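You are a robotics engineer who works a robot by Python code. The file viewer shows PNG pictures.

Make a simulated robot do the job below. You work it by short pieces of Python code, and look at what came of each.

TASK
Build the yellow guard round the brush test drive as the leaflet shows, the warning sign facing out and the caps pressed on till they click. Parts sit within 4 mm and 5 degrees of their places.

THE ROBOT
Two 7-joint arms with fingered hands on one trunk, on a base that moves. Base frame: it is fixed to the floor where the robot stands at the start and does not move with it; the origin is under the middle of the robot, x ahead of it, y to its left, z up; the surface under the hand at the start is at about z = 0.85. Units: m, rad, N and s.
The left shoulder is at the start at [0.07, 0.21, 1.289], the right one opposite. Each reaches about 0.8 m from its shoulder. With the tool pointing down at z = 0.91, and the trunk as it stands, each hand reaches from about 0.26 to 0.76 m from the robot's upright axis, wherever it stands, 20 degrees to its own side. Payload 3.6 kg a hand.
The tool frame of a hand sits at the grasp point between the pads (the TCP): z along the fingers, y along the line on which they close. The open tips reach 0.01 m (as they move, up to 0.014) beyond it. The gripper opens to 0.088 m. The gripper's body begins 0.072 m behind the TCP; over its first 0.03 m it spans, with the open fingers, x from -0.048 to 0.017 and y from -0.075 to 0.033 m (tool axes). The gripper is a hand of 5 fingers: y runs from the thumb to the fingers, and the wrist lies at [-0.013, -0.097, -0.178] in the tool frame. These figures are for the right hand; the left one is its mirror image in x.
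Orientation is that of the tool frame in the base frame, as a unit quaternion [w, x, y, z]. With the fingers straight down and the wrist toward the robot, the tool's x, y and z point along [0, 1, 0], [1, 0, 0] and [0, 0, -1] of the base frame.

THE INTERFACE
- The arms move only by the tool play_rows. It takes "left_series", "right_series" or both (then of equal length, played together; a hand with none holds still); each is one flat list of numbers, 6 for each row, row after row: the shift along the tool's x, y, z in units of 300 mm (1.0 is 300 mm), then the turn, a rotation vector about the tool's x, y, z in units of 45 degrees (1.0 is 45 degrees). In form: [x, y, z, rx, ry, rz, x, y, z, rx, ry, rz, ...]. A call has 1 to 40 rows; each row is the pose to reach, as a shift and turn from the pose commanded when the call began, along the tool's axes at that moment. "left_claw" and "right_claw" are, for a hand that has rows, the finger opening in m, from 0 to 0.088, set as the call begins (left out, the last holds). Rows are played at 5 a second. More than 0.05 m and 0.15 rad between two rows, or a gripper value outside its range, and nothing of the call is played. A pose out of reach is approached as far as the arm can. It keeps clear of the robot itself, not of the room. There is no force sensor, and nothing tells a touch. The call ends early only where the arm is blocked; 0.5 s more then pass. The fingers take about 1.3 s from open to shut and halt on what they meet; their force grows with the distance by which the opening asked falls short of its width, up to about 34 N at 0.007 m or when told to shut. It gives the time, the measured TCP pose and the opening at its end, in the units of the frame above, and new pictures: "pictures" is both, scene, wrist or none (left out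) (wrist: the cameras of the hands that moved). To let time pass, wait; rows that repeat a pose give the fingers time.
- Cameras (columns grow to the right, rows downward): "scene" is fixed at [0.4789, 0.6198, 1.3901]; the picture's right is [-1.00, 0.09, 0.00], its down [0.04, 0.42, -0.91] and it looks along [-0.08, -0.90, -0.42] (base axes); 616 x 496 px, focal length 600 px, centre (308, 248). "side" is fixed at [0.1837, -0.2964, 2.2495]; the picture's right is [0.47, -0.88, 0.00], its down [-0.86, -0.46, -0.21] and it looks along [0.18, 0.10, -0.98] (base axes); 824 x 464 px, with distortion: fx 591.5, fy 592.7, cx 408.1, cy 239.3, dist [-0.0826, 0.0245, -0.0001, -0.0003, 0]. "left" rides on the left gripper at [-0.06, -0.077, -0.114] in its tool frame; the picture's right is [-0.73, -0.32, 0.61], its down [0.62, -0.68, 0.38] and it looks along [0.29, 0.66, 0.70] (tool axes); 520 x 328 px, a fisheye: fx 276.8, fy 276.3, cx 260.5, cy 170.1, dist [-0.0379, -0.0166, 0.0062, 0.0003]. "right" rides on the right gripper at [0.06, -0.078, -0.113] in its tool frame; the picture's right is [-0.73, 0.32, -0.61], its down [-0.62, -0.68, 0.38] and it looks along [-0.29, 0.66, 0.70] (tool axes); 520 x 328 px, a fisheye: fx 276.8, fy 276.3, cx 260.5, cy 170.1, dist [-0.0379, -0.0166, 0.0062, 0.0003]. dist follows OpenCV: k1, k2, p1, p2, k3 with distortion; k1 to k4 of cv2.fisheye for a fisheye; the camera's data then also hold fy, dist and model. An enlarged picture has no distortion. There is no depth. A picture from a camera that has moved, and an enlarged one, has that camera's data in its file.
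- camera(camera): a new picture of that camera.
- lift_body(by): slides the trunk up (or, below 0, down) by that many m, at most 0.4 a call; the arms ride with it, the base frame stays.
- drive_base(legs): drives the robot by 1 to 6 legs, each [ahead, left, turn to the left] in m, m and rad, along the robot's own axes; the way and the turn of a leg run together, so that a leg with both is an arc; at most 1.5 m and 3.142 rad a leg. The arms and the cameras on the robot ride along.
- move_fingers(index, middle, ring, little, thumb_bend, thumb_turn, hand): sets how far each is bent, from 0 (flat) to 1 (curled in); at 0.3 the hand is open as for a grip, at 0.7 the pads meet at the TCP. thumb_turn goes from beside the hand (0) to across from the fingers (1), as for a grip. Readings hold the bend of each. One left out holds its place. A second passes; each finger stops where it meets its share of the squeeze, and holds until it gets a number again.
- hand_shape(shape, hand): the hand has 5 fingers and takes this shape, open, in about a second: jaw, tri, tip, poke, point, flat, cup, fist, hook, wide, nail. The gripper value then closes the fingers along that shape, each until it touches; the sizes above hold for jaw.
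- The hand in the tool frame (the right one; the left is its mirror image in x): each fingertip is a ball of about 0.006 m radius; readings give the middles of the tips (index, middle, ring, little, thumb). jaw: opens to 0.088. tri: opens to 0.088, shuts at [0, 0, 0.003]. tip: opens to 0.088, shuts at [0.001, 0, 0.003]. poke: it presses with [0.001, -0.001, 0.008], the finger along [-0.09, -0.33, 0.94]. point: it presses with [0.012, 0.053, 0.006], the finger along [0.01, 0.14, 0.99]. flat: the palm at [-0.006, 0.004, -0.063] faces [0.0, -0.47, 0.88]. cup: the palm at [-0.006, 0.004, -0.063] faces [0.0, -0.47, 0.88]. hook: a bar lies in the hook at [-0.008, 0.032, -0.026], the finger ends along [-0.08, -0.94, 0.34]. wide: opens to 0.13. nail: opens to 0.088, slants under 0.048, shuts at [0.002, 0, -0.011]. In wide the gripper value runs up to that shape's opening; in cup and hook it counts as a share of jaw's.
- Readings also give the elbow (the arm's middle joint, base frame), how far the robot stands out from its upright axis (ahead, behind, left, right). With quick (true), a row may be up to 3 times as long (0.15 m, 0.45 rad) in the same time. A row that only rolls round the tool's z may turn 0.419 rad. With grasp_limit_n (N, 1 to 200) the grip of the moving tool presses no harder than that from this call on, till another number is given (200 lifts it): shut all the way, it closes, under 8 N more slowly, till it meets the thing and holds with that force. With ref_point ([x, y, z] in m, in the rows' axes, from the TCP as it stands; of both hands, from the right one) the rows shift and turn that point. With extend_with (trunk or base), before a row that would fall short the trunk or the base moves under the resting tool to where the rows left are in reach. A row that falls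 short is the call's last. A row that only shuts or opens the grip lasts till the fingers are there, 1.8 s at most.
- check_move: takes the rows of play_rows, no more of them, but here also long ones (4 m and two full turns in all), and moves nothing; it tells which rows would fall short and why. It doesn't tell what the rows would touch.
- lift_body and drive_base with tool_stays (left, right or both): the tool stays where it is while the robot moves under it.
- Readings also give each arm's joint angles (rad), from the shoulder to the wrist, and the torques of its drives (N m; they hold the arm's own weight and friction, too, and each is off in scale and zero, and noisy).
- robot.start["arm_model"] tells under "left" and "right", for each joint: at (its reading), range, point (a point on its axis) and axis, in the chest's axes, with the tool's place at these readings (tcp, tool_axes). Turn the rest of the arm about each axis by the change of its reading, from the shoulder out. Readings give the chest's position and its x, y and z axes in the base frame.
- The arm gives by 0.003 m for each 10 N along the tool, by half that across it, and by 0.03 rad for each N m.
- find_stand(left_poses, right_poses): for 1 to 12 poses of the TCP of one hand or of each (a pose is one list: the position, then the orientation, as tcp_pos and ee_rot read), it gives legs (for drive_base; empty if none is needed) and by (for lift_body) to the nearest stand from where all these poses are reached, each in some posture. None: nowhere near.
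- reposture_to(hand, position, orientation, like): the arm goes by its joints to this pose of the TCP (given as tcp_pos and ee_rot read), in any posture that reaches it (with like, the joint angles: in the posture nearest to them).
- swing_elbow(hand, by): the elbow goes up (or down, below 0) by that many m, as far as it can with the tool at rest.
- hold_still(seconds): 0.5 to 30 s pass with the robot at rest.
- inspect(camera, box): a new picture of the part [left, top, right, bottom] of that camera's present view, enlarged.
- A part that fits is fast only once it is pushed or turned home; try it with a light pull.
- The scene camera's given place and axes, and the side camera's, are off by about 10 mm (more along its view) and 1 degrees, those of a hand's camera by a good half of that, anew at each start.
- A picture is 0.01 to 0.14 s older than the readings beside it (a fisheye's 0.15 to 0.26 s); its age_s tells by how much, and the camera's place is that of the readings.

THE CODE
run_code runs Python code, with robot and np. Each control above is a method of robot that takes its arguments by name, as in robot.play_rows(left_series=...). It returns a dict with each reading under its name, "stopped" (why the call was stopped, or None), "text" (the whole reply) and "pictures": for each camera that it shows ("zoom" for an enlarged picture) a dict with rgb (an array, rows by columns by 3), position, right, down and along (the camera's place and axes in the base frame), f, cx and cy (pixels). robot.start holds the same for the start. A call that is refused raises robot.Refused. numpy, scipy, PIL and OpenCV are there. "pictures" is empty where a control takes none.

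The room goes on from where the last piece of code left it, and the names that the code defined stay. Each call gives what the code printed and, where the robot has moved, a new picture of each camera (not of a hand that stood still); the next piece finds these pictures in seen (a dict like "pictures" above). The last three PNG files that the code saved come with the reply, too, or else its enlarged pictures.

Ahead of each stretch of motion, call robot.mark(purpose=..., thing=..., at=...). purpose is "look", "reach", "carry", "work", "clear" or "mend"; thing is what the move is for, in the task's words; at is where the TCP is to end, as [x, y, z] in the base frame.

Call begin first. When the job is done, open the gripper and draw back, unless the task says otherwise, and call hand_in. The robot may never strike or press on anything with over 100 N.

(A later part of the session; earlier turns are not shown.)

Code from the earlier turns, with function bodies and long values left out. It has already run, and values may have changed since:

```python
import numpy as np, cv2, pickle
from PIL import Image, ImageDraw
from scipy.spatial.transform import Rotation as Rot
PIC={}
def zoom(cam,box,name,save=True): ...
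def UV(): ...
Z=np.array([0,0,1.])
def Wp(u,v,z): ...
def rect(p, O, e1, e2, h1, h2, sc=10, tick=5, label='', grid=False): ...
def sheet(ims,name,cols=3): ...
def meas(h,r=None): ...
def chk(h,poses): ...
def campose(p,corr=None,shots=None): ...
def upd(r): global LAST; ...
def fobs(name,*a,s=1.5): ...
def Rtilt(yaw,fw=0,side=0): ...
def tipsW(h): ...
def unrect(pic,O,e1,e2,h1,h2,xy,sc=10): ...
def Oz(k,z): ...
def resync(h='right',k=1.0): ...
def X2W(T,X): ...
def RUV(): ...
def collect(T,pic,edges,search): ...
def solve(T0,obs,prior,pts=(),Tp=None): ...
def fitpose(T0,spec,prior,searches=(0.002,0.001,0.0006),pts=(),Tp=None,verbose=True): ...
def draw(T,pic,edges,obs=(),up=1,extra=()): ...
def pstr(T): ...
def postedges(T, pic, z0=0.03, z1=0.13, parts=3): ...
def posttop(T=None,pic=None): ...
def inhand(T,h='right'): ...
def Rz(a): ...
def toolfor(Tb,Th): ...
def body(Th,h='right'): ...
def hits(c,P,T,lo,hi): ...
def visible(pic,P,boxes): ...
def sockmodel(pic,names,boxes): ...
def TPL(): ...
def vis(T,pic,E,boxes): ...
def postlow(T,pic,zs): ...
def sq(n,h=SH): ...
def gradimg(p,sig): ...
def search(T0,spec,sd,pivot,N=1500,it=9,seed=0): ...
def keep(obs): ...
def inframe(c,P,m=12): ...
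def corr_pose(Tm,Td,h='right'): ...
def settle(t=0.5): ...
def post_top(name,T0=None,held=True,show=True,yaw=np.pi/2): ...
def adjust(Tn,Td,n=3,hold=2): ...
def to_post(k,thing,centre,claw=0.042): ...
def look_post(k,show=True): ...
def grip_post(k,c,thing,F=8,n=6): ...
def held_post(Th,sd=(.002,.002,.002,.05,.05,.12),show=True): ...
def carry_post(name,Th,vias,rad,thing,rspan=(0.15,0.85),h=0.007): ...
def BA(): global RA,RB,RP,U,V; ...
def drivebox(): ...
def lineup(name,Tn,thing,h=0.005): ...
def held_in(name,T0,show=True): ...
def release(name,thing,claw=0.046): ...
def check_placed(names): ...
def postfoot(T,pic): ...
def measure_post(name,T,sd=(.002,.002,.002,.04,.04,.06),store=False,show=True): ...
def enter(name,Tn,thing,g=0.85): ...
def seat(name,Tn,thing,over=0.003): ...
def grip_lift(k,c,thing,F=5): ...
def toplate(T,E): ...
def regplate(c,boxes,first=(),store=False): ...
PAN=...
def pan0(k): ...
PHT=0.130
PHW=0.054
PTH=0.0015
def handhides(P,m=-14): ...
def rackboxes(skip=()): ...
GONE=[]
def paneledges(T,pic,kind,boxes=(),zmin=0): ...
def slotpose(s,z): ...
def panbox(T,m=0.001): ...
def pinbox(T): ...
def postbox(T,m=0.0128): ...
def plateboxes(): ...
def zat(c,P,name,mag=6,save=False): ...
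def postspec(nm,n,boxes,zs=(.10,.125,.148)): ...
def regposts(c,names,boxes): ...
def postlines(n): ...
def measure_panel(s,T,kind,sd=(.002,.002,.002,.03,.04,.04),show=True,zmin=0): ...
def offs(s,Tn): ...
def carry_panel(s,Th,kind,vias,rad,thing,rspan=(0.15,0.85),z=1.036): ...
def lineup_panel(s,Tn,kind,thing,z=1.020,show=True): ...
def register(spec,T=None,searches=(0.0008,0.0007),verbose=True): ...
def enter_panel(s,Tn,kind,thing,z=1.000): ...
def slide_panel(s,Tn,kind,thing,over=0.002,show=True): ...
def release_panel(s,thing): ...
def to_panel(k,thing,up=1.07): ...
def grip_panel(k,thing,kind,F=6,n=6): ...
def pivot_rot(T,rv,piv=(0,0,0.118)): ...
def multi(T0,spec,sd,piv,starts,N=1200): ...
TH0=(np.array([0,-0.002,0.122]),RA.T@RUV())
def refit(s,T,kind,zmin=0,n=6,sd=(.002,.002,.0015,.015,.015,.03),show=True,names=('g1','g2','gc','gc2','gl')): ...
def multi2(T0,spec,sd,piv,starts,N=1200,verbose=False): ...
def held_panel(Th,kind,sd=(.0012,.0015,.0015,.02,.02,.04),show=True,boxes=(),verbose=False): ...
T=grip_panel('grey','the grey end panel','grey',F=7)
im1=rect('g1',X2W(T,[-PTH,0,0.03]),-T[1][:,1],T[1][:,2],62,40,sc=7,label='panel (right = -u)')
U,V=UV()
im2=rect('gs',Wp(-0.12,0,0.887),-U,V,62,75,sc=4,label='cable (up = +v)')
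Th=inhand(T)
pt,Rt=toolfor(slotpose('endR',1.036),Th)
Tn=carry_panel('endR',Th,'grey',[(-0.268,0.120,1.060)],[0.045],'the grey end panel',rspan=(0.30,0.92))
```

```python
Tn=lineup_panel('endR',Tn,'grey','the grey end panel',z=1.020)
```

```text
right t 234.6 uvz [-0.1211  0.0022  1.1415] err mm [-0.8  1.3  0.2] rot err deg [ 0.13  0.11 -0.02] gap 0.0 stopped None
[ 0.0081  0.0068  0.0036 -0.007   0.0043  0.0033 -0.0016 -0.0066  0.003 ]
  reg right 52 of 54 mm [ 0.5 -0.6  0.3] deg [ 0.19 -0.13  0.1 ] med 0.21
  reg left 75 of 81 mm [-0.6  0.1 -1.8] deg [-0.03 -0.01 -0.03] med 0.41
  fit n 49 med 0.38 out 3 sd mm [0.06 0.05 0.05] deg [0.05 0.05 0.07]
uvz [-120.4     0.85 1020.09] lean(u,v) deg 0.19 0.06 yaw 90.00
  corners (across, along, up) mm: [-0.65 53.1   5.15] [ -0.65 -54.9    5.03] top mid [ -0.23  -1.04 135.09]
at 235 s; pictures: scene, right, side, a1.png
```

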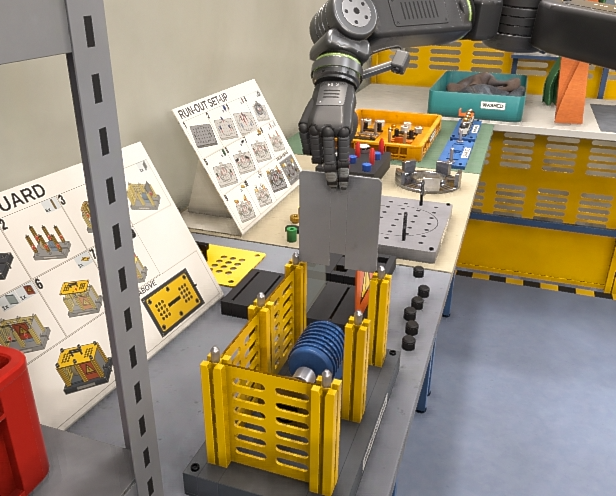

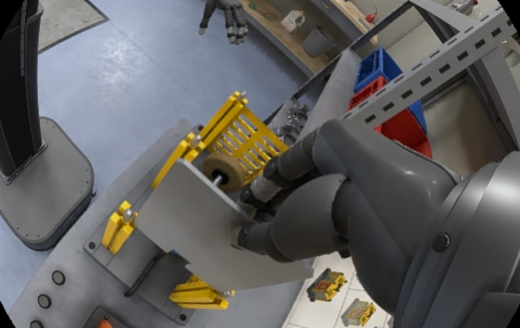

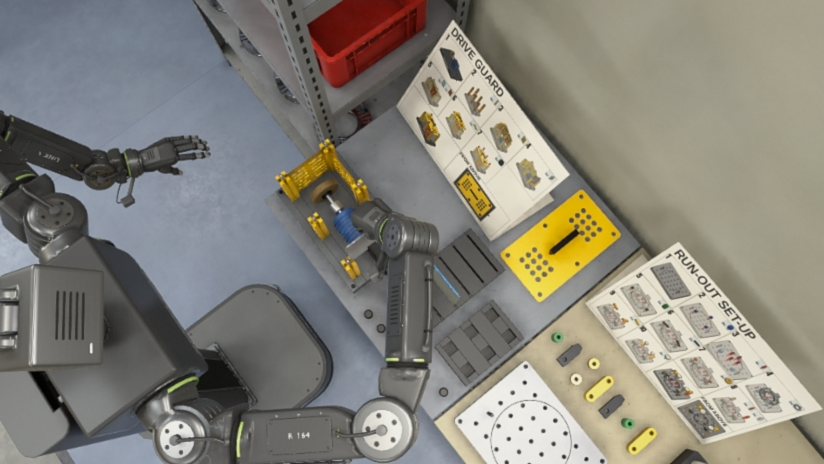

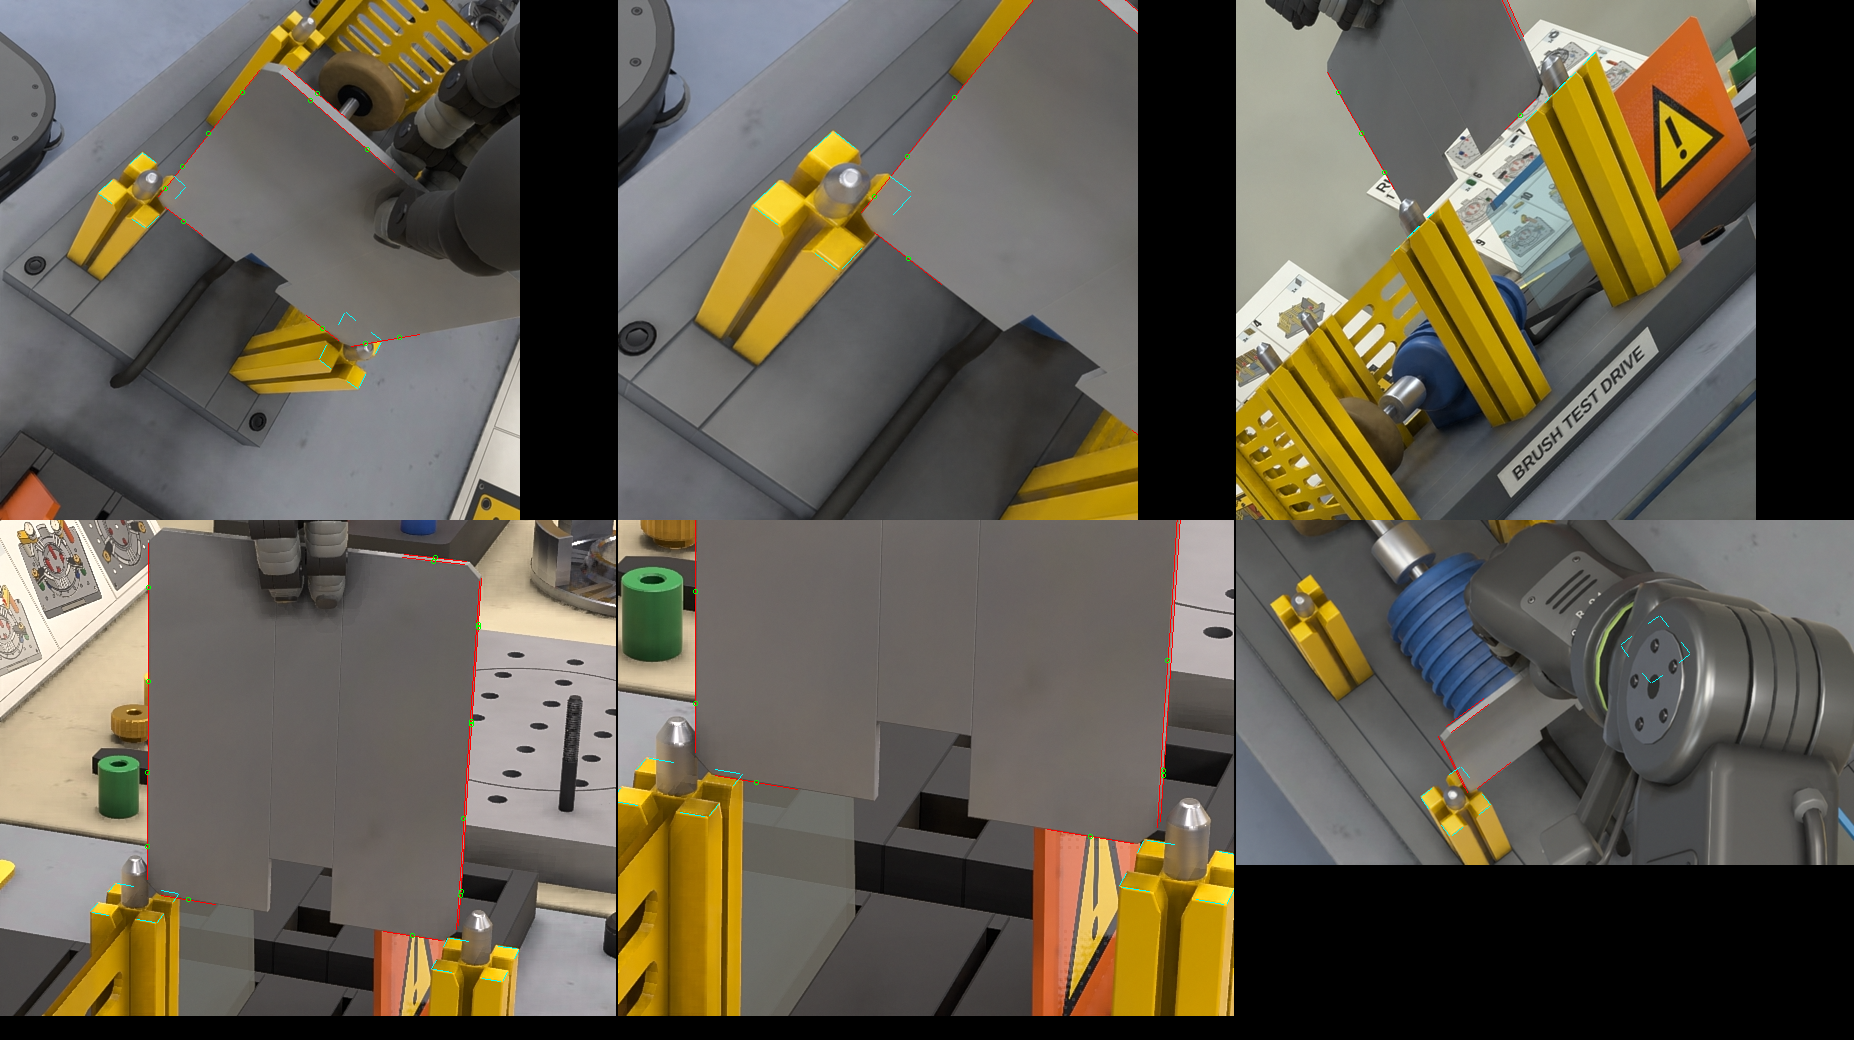

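```python
Tn=enter_panel('endR',Tn,'grey','the grey end panel')
```

```text
right t 236.4 uvz [-0.1209  0.0013  1.1226] err mm [-0.8  1.5  1.4] rot err deg [ 0.16 -0.19 -0.15] gap 0.0 stopped None
[ 0.0081  0.0068  0.0036 -0.007   0.0043  0.0033 -0.0016 -0.0066  0.003 ] [11.45, -0.46, 9.98, -1.35, 0.56, 0.36, 0.04]
  reg right 52 of 53 mm [ 0.4  0.3 -0.2] deg [ 0.13 -0.18 -0.03] med 0.36
  reg left 75 of 81 mm [-0.6  0.  -1.8] deg [-0.02 -0.02 -0.02] med 0.4
  fit n 24 med 0.22 out 2 sd mm [0.47 0.15 0.15] deg [0.11 0.25 0.2 ]
uvz [-120.47    0.47 1000.23] lean(u,v) deg -0.14 -0.48 yaw 89.85
  corners (across, along, up) mm: [ -0.58  53.48 -15.22] [ -0.87 -54.52 -14.31] top mid [ -1.05   0.57 115.23]
at 236 s; pictures: scene, right, side, a1.png
```

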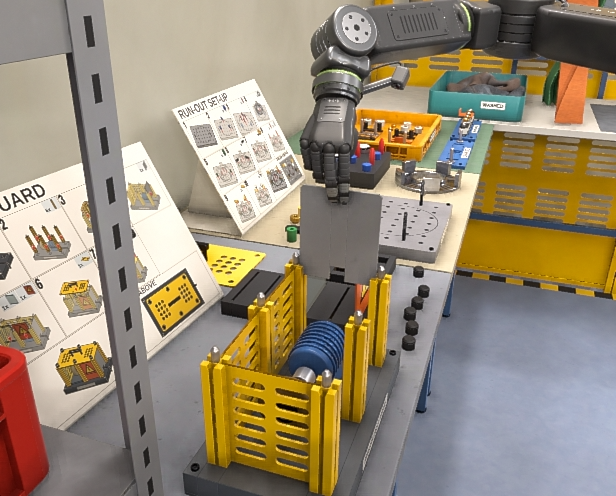

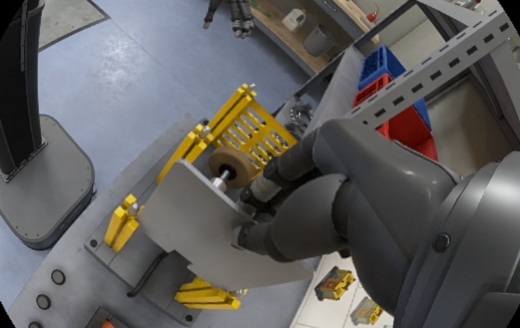

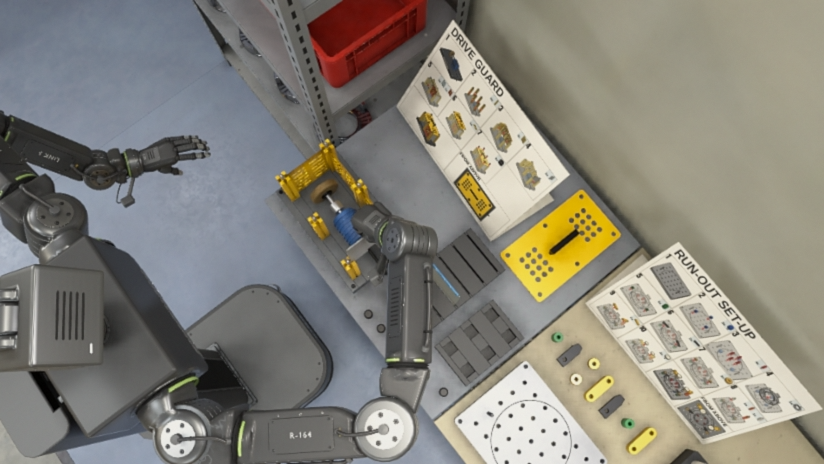

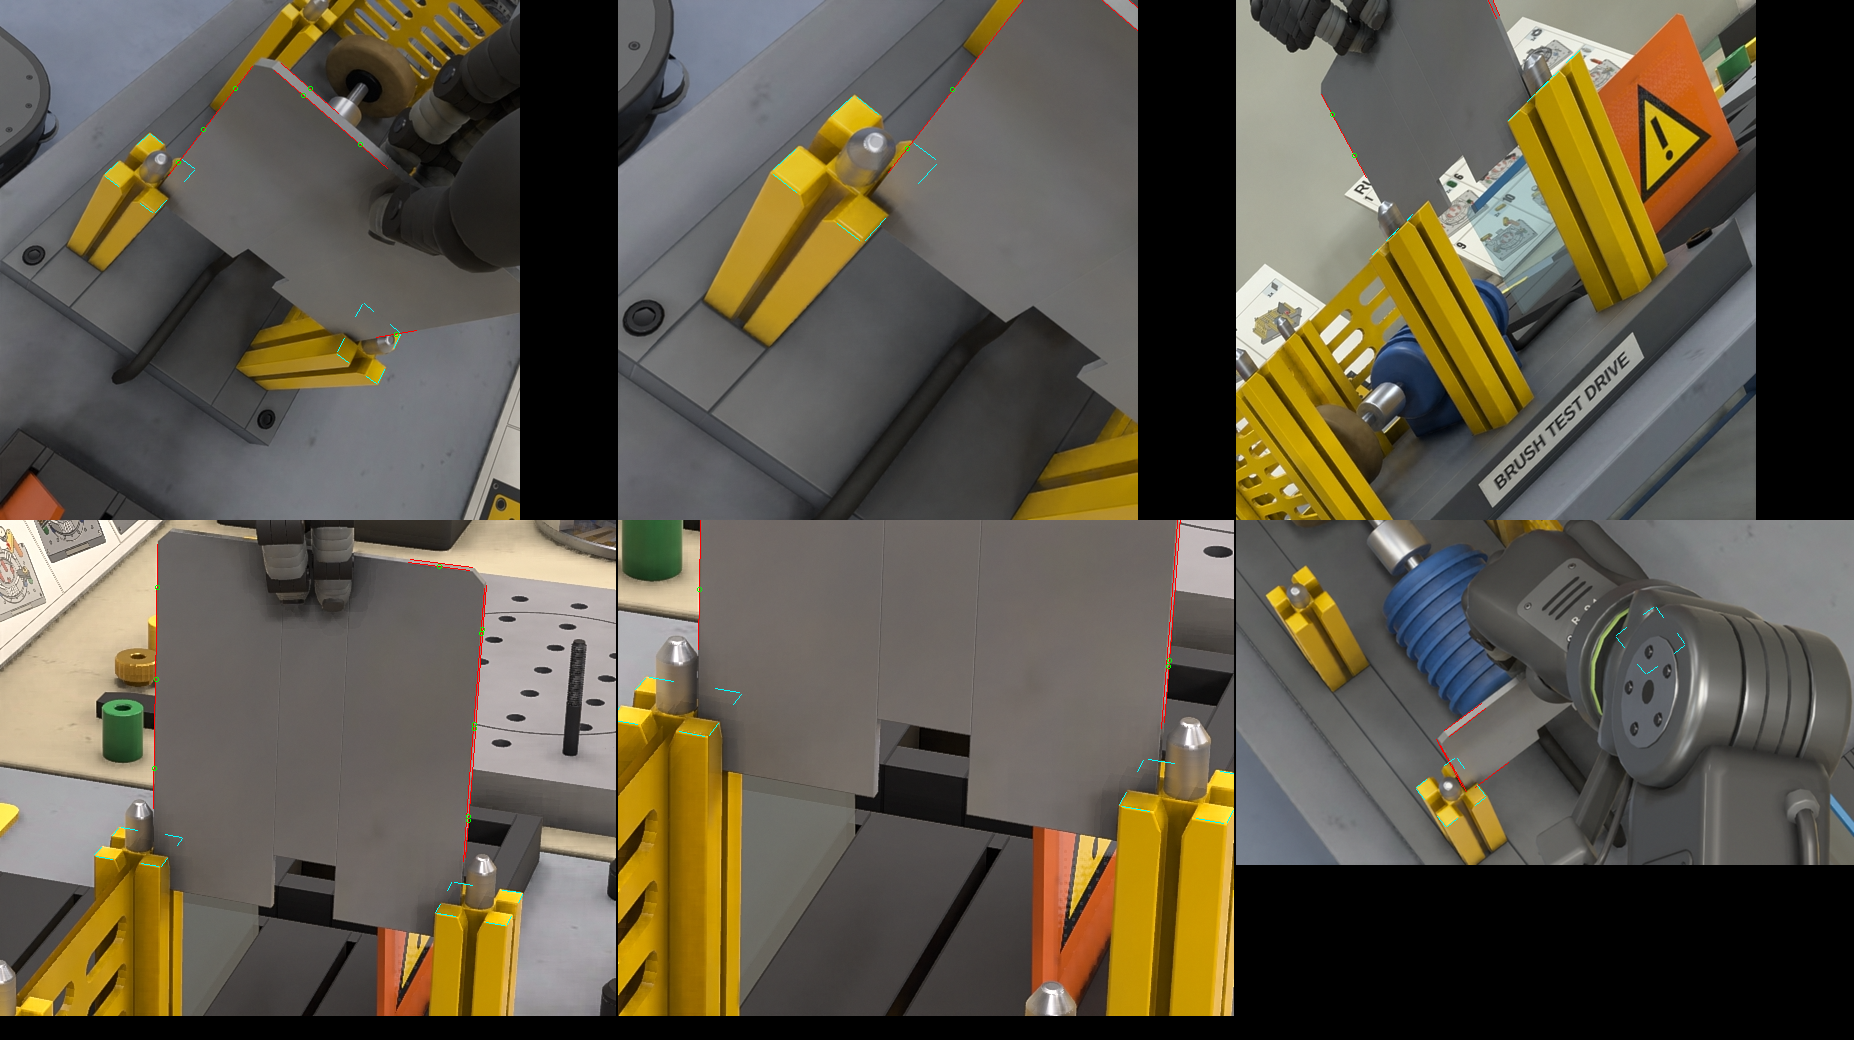

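```python
Tn=slide_panel('endR',Tn,'grey','the grey end panel')
```

```text
right t 239.1 uvz [-0.1193  0.0006  1.0039] err mm [0.1 0.5 1.7] rot err deg [ 0.08 -0.05 -0.15] gap 0.0 stopped None
11 [ 0.0056  0.0063  0.0035 -0.007   0.0043  0.0033 -0.0016 -0.0066  0.003 ] [10.41, 0.66, 8.0, 0.23, 0.39, -0.01, 0.07]
  fit n 2 med 0.0 out 0 sd mm [1.61 2.   0.7 ] deg [1.13 0.71 1.13]
uvz [-119.42   -0.15  884.82] lean(u,v) deg 0.09 -0.00 yaw 89.97
at 239 s; pictures: scene, right, side, a1.png
```

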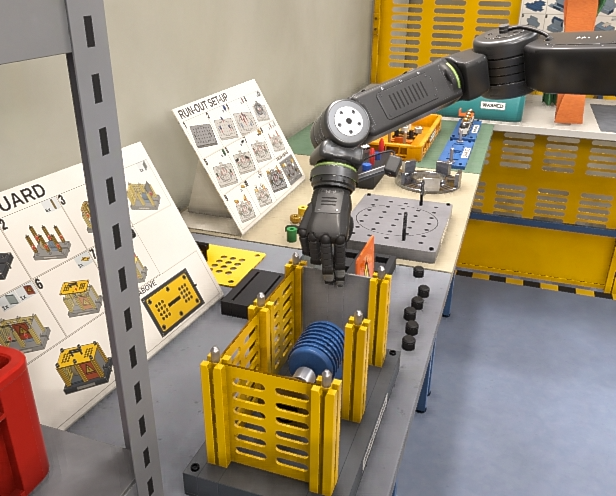

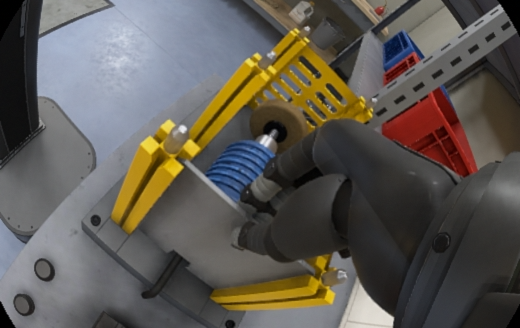

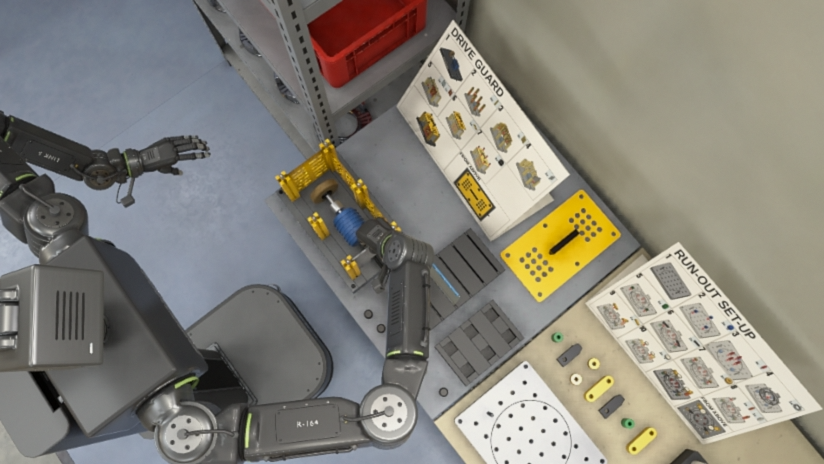

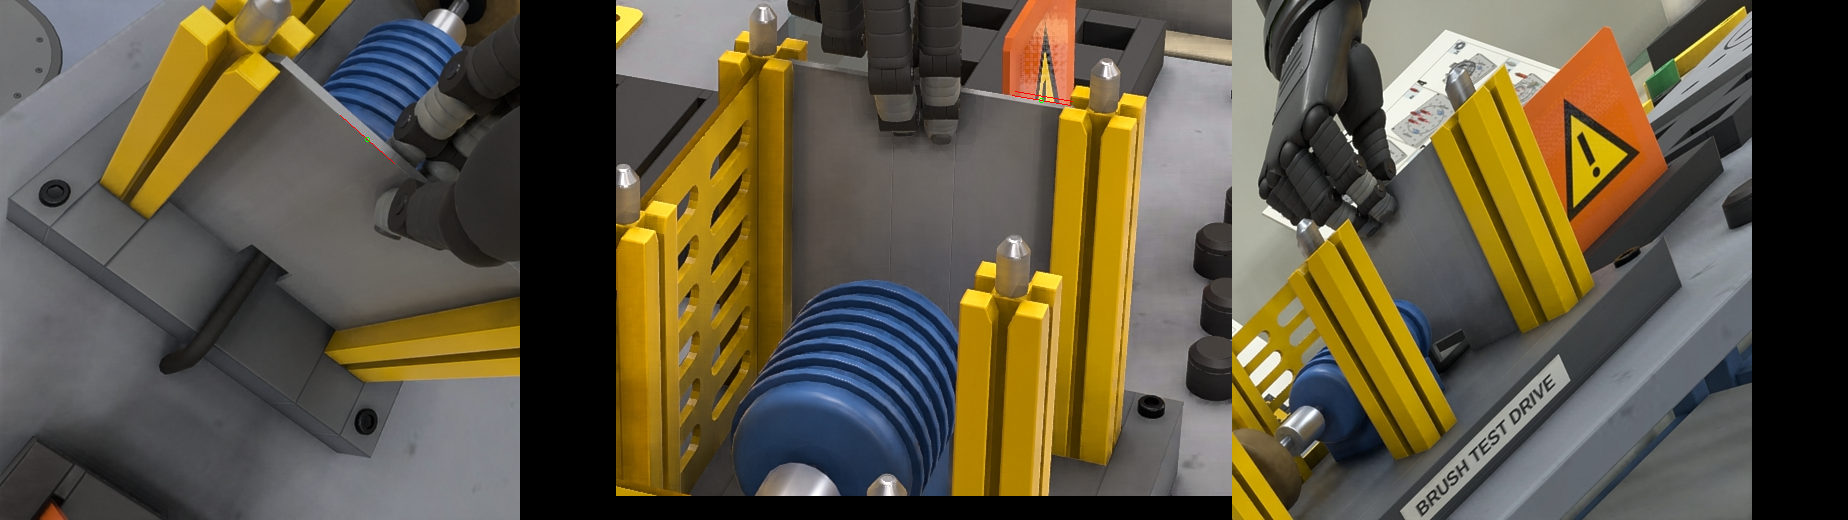

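```python
zoom('side',[405,62,475,160],'L1'); zoom('scene',[0,285,120,400],'L2'); zoom('scene',[40,235,210,345],'L3')
print(list(PIC.keys())[:80])
```

```text
['start_scene', 'start_right', 'start_left', 'start_side', 's1', 's2', 's3', 'c1', 'c2', 'c3', 'l1', 'r1', 'r2', 'a1', 'a2', 'a3', 'tipsL_scene', 'tipsR_f', 'tipsR_t', 'tipsL_f', 'tipsL_t', 'sp', 'rp0', 'rp1', 'cp0', 'c_BL', 's_BL', 'l_BL', 'c_BM', 's_BM', 'l_BM', 'c_BR', 's_BR', 'l_BR', 'c_FL', 's_FL', 'l_FL', 'c_FM', 's_FM', 'l_FM', 'c_FR', 's_FR', 'l_FR', 's_panA', 's_panB', 'c_panA', 'c_panB', 'r_panA', 'r_panB', 's_roof', 'r_roof', 'l_roof', 'l2_BR', 'l2_FR', 'l2_FM', 'l2_BM', 'r2_FR', 'r2_BR', 'r2_pins', 'l2_pins', 'l3_FL', 'l3_FM', 'l3_FR', 'l3_BL', 'r3_BR', 'r3_pin10', 'r3_pin00', 'r3_pin01', 'r3_pin02', 'r3_pin12', 'c3_tips', 's3_tips', 'r3_tips', 'c3_pins', 'g1', 'g2', 'c4', 'gc', 'gl', 'gc2']
at 239 s; pictures: L1.png, L2.png, L3.png
```

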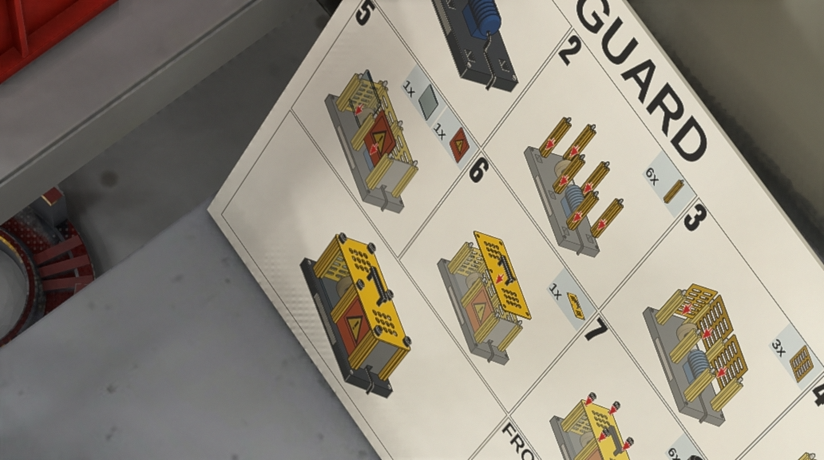

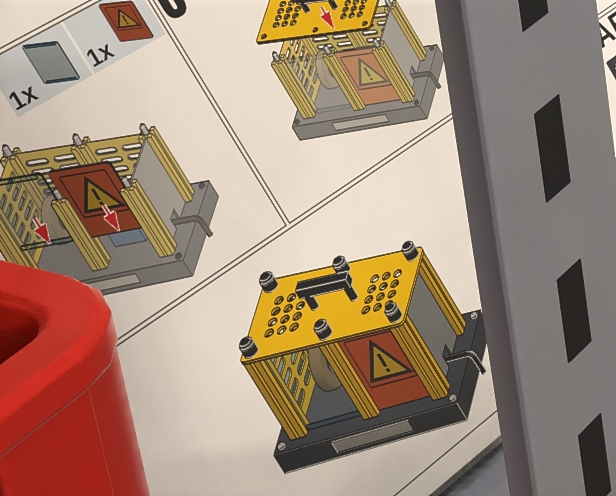

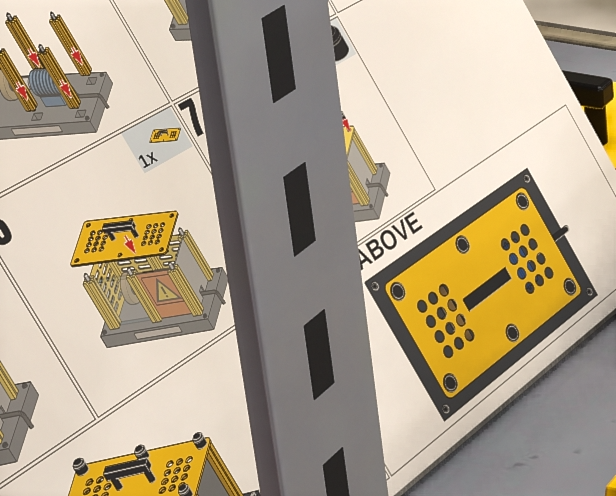

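```python
release_panel('endR','the grey end panel')
ok=to_panel('win','the window panel'); print(ok)
zat('right',Wp(-0.2695,PAN['win'][0],0.975),'g1',3); zat('scene',Wp(-0.2695,PAN['win'][0],0.975),'gc',6)
sheet([Image.fromarray(PIC[n]['rgb']) for n in('g1','gc')],'a1')
```

```text
gap 0.0205
right t 248.2 uvz [-0.2717  0.08    0.978 ] err mm [-2.2  0.5  2. ] rot err deg [0.1  0.06 0.02] gap 0.0237 stopped None
True
at 248 s; pictures: scene, right, side, a1.png
```

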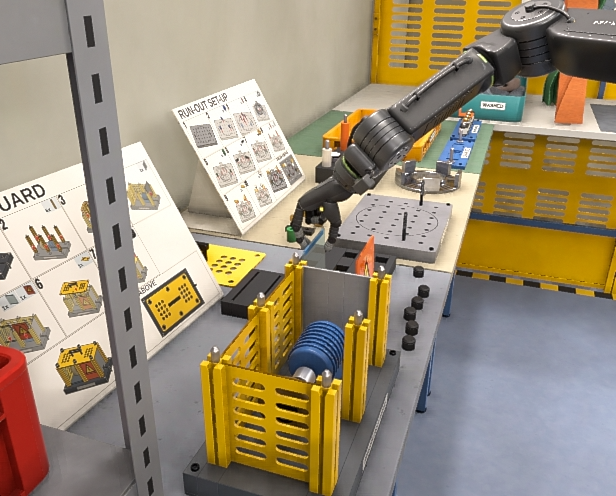

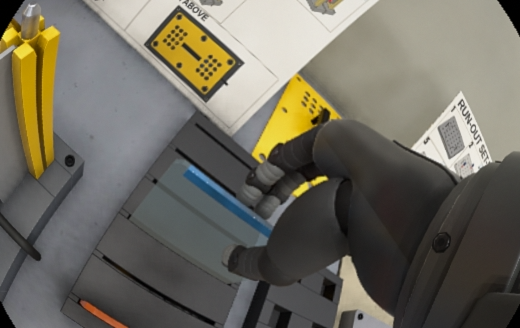

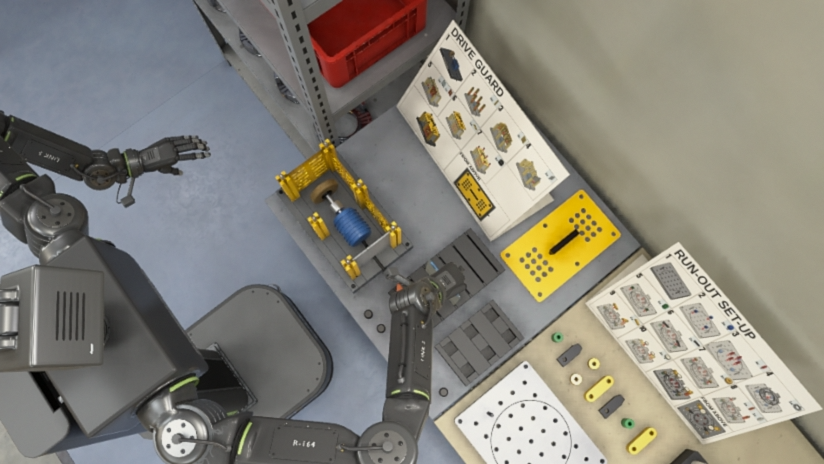

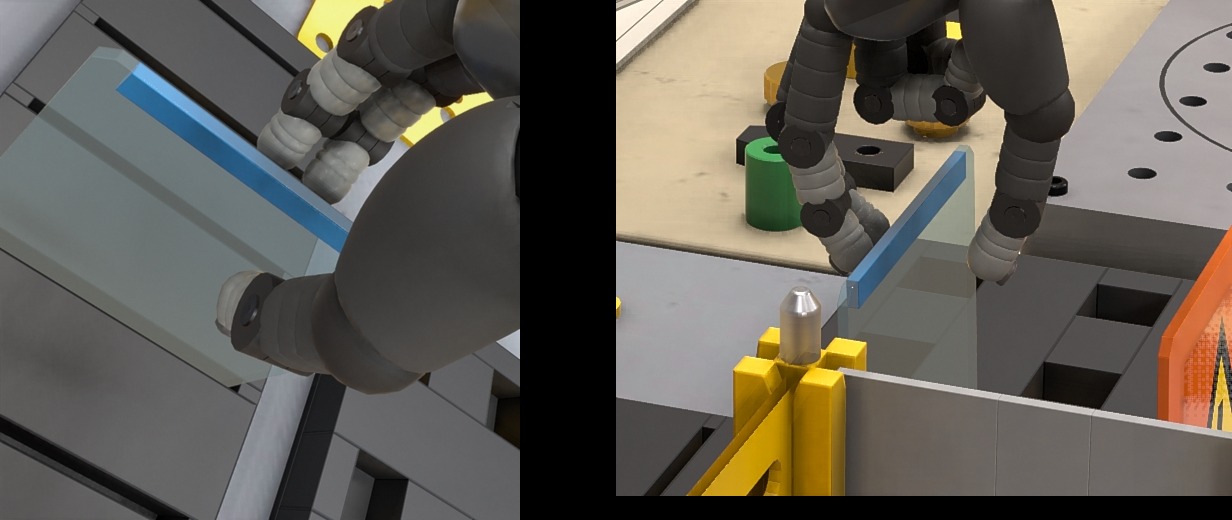

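```python
T=grip_panel('win','the window panel','win',F=6)
```

```text
right t 250.6 uvz [-0.2715  0.0803  0.9778] err mm [-2.   0.8  1.8] rot err deg [0.1  0.06 0.02] gap 0.0 stopped None
[ 0.0065  0.0043  0.0039 -0.0069  0.0026  0.0041  0.0001 -0.0082  0.0016]
right t 252.4 uvz [-0.2707  0.0802  1.0258] err mm [-1.2  0.7 -0.2] rot err deg [0.1  0.06 0.02] gap 0.0 stopped None
[ 0.0069  0.0028  0.0035 -0.0069  0.0026  0.0041  0.0001 -0.0082  0.0016]
  fit n 32 med 0.09 out 1 sd mm [0.15 0.1  0.44] deg [0.08 0.08 0.09]
uvz [-271.55   71.9   906.71] lean(u,v) deg 1.40 3.52 yaw -0.49
tips in panel frame [  4.    4.9 116.2   3.9  -8.9 115.3  -7.1  -2.  117.3]
at 252 s; pictures: scene, right, side, a1.png
```

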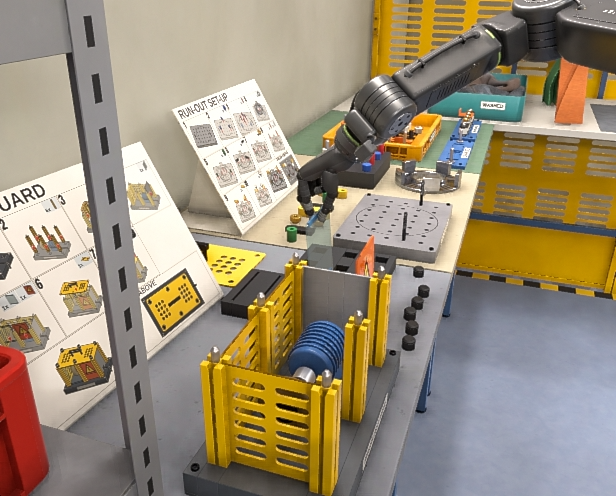

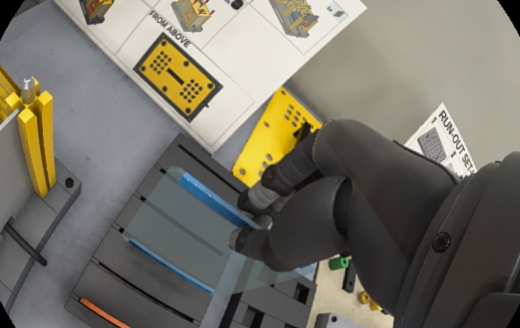

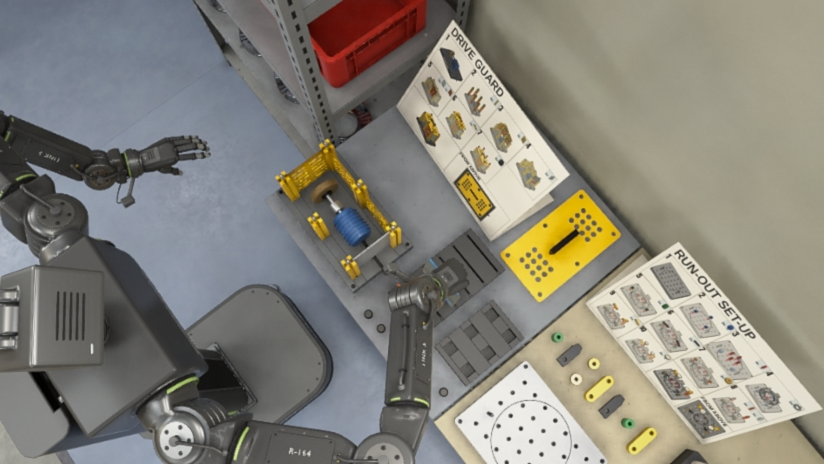

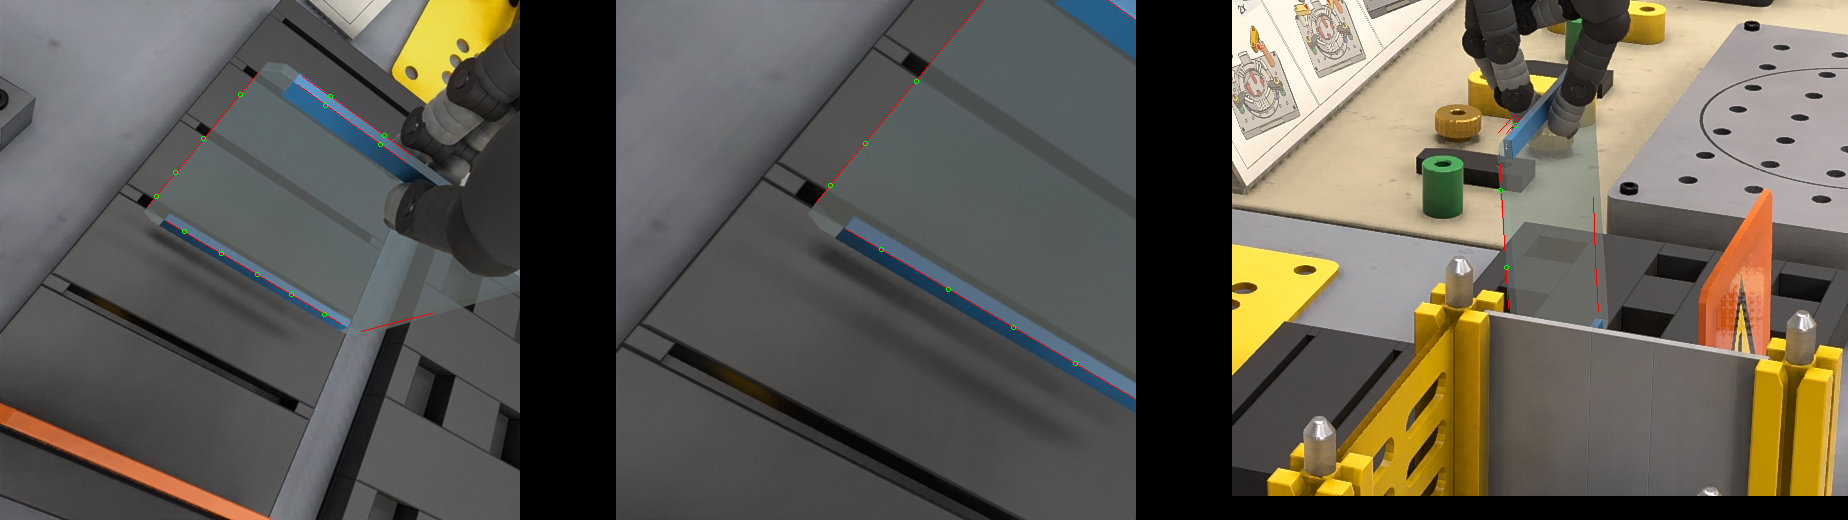

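```python
src='''
WB=dict(t=0.0019,h=0.006,w=0.046)
if '_pe2' not in globals(): _pe2=paneledges
def paneledges(T,pic,kind,boxes=(),zmin=0):
    if kind!='win': return _pe2(T,pic,kind,boxes,zmin)
    p=PIC[pic]; c=T[1].T@(campose(p)[1]-T[0]); s=np.sign(c[0]); E=[]; o=dict(parts=1); x=s*WB['t']; h=WB['h']
    zs=[0.005,0.03,0.06,0.095,0.125]
    for sy in(-1,1):
        xs=-s*PTH if c[1]*sy>PHW else s*PTH
        for a,b in zip(zs[:-1],zs[1:]): E.append(([xs,sy*PHW,a],[xs,sy*PHW,b],o))
    ys=np.linspace(-0.044,0.044,6)
    for a,b in zip(ys[:-1],ys[1:]):
        for z0 in(0,PHT-h):
            if z0>0 and abs(a+b)<0.03: continue
            E.append(([x,a,z0],[x,b,z0],o)); E.append(([x,a,z0+h],[x,b,z0+h],o))
            if c[2]>z0+h+0.3*abs(c[0]): E.append(([-x,a,z0+h],[-x,b,z0+h],o))
    E=[e for e in E if min(e[0][2],e[1][2])>=zmin]
    bx=list(boxes)
    if p['cam']=='right': E=[e for e in E if not any(handhides(X2W(T,X),-3) for X in(e[0],e[1]))]
    else: bx.append((meas('right'),[-0.048,-0.04,-0.2],[0.02,0.035,-0.02])); bx.append((meas('right'),[-0.016,-0.025,-0.03],[0.016,0.025,0.011]))
    return vis(T,pic,E,bx)
'''
open('/workdir/pan4.py','w').write(src); exec(src)
T=held_panel(TH0,'win',boxes=rackboxes(GONE)+plateboxes(),verbose=True)
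```

```text
0 27.4 38 uvz [-271.55   70.36  904.49] lean(u,v) deg 1.38 3.31 yaw -0.58
    1 28.1 37 uvz [-271.53   70.22  904.91] lean(u,v) deg 1.38 3.28 yaw -0.43
    2 27.7 37 uvz [-271.47   70.03  905.7 ] lean(u,v) deg 1.36 3.16 yaw -0.28
    3 28.1 37 uvz [-271.53   70.23  904.9 ] lean(u,v) deg 1.38 3.28 yaw -0.43
    4 29.5 37 uvz [-271.48   69.68  906.52] lean(u,v) deg 1.35 4.58 yaw -0.52
    5 29.5 37 uvz [-271.48   69.68  906.52] lean(u,v) deg 1.35 4.58 yaw -0.52
    6 29.5 37 uvz [-271.48   69.69  906.52] lean(u,v) deg 1.35 4.59 yaw -0.52
    7 29.5 37 uvz [-271.48   69.69  906.52] lean(u,v) deg 1.35 4.59 yaw -0.52
    8 29.5 37 uvz [-271.48   69.69  906.52] lean(u,v) deg 1.35 4.58 yaw -0.52
  fit n 37 med 0.59 out 1 sd mm [0.17 0.1  0.49] deg [0.08 0.11 0.11]
uvz [-271.48   69.68  906.52] lean(u,v) deg 1.35 4.58 yaw -0.52
tips in panel frame [  4.    4.9 116.6   4.   -8.9 115.7  -7.   -2.  117.5]
at 252 s; pictures: a1.png
```

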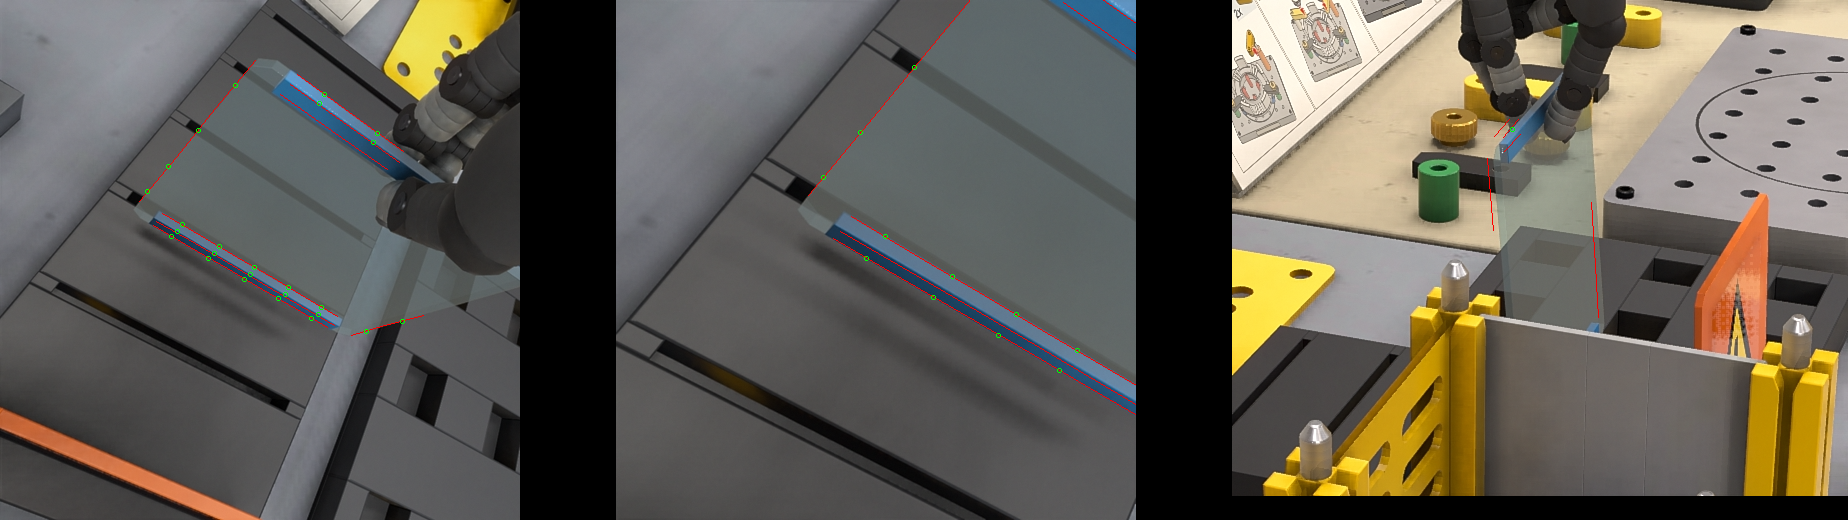

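```python
bx=rackboxes(GONE)+plateboxes()
spec=[(n,lambda T,n:paneledges(T,n,'win',bx)) for n in('g1','g2','gc')]
T00=(Wp(-0.2715,0.0703,0.9043),T[1]@Rot.from_rotvec([0,-0.02,0]).as_matrix())
for h in(0.007,0.008,0.009):
    for t in(0.0015,0.0017,0.0019):
        WB.update(h=h,t=t); Ts=T00
        for sr in(0.0012,0.0008,0.0006):
            obs=[o for n,ed in spec for o in collect(Ts,n,ed(Ts,n),sr)]; Ts,r,_=solve(Ts,obs,[.002,.002,.002,.03,.03,.05])
        print(h,t,len(r),round(np.sum(1/(1+(r/1)**2)),1),pstr(Ts))
```

```text
0.007 0.0015 37 21.6 uvz [-271.44   69.94  905.94] lean(u,v) deg 1.34 3.25 yaw -0.36
0.007 0.0017 41 25.4 uvz [-271.51   70.16  904.9 ] lean(u,v) deg 1.37 3.36 yaw -0.47
0.007 0.0019 38 27.8 uvz [-271.48   69.99  905.02] lean(u,v) deg 1.34 3.31 yaw -0.40
0.008 0.0015 40 25.5 uvz [-271.57   70.06  903.67] lean(u,v) deg 1.38 3.84 yaw -0.50
0.008 0.0017 41 33.3 uvz [-271.58   70.12  903.82] lean(u,v) deg 1.39 3.68 yaw -0.53
0.008 0.0019 41 25.8 uvz [-271.5    70.07  904.56] lean(u,v) deg 1.34 3.44 yaw -0.42
0.009 0.0015 40 29.5 uvz [-271.53   69.82  903.86] lean(u,v) deg 1.35 3.92 yaw -0.50
0.009 0.0017 40 27.8 uvz [-271.54   69.94  903.61] lean(u,v) deg 1.36 3.83 yaw -0.51
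0.009 0.0019 38 25.7 uvz [-271.43   69.79  905.37] lean(u,v) deg 1.32 3.32 yaw -0.40
at 252 s; pictures: none, as the robot has not moved
```

```python
WB.update(h=0.008,t=0.0017); Ts=T00
for sr in(0.0012,0.0008,0.0006):
    obs=[o for n,ed in spec for o in collect(Ts,n,ed(Ts,n),sr)]; Ts,r,_=solve(Ts,obs,[.002,.002,.002,.03,.03,.05])
T=Ts; Th=inhand(T)
pt,Rt=toolfor(slotpose('frontL',1.036),Th)
t=chk('right',[(pt,Rt),(pt-0.155*Z,Rt)]); print(t)
if t.startswith('every'): Tn=carry_panel('frontL',Th,'win',[(-0.268,0.074,1.058)],[0.055],'the window panel')
```

```text
every row is in reach
right fingertips at the last pose, as now bent (base frame): [[0.399, 0.085, 1.0], [0.393, 0.072, 1.0], [0.376, 0.062, 1.057], [0.372, 0.053, 1.061], [0.386, 0.083, 1.001]]
right t 257.0 uvz [ 0.0583 -0.0567  1.1563] err mm [ 0.5  1.2 -2.1] rot err deg [ 0.39 -0.13 -0.17] gap 0.0 stopped None
18 [ 0.0069  0.0028  0.0035 -0.007   0.0029  0.0028  0.0001 -0.0082  0.0016]
  reg right 58 of 58 mm [-0.3  0.4  0.3] deg [ 0.06 -0.08  0.12] med 0.12
  reg left 59 of 63 mm [-0.8 -0.2 -1.1] deg [ 0.05  0.08 -0.01] med 0.45
  fit n 78 med 0.65 out 5 sd mm [0.03 0.15 0.06] deg [0.1  0.04 0.08]
uvz [  61.49  -62.5  1036.7 ] lean(u,v) deg 1.26 1.71 yaw -1.31
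  corners (across, along, up) mm: [-1.1  55.57 20.47] [ -3.49 -52.38  22.92] top mid [  1.57   4.45 151.61]
at 257 s; pictures: scene, right, side, a1.png
```

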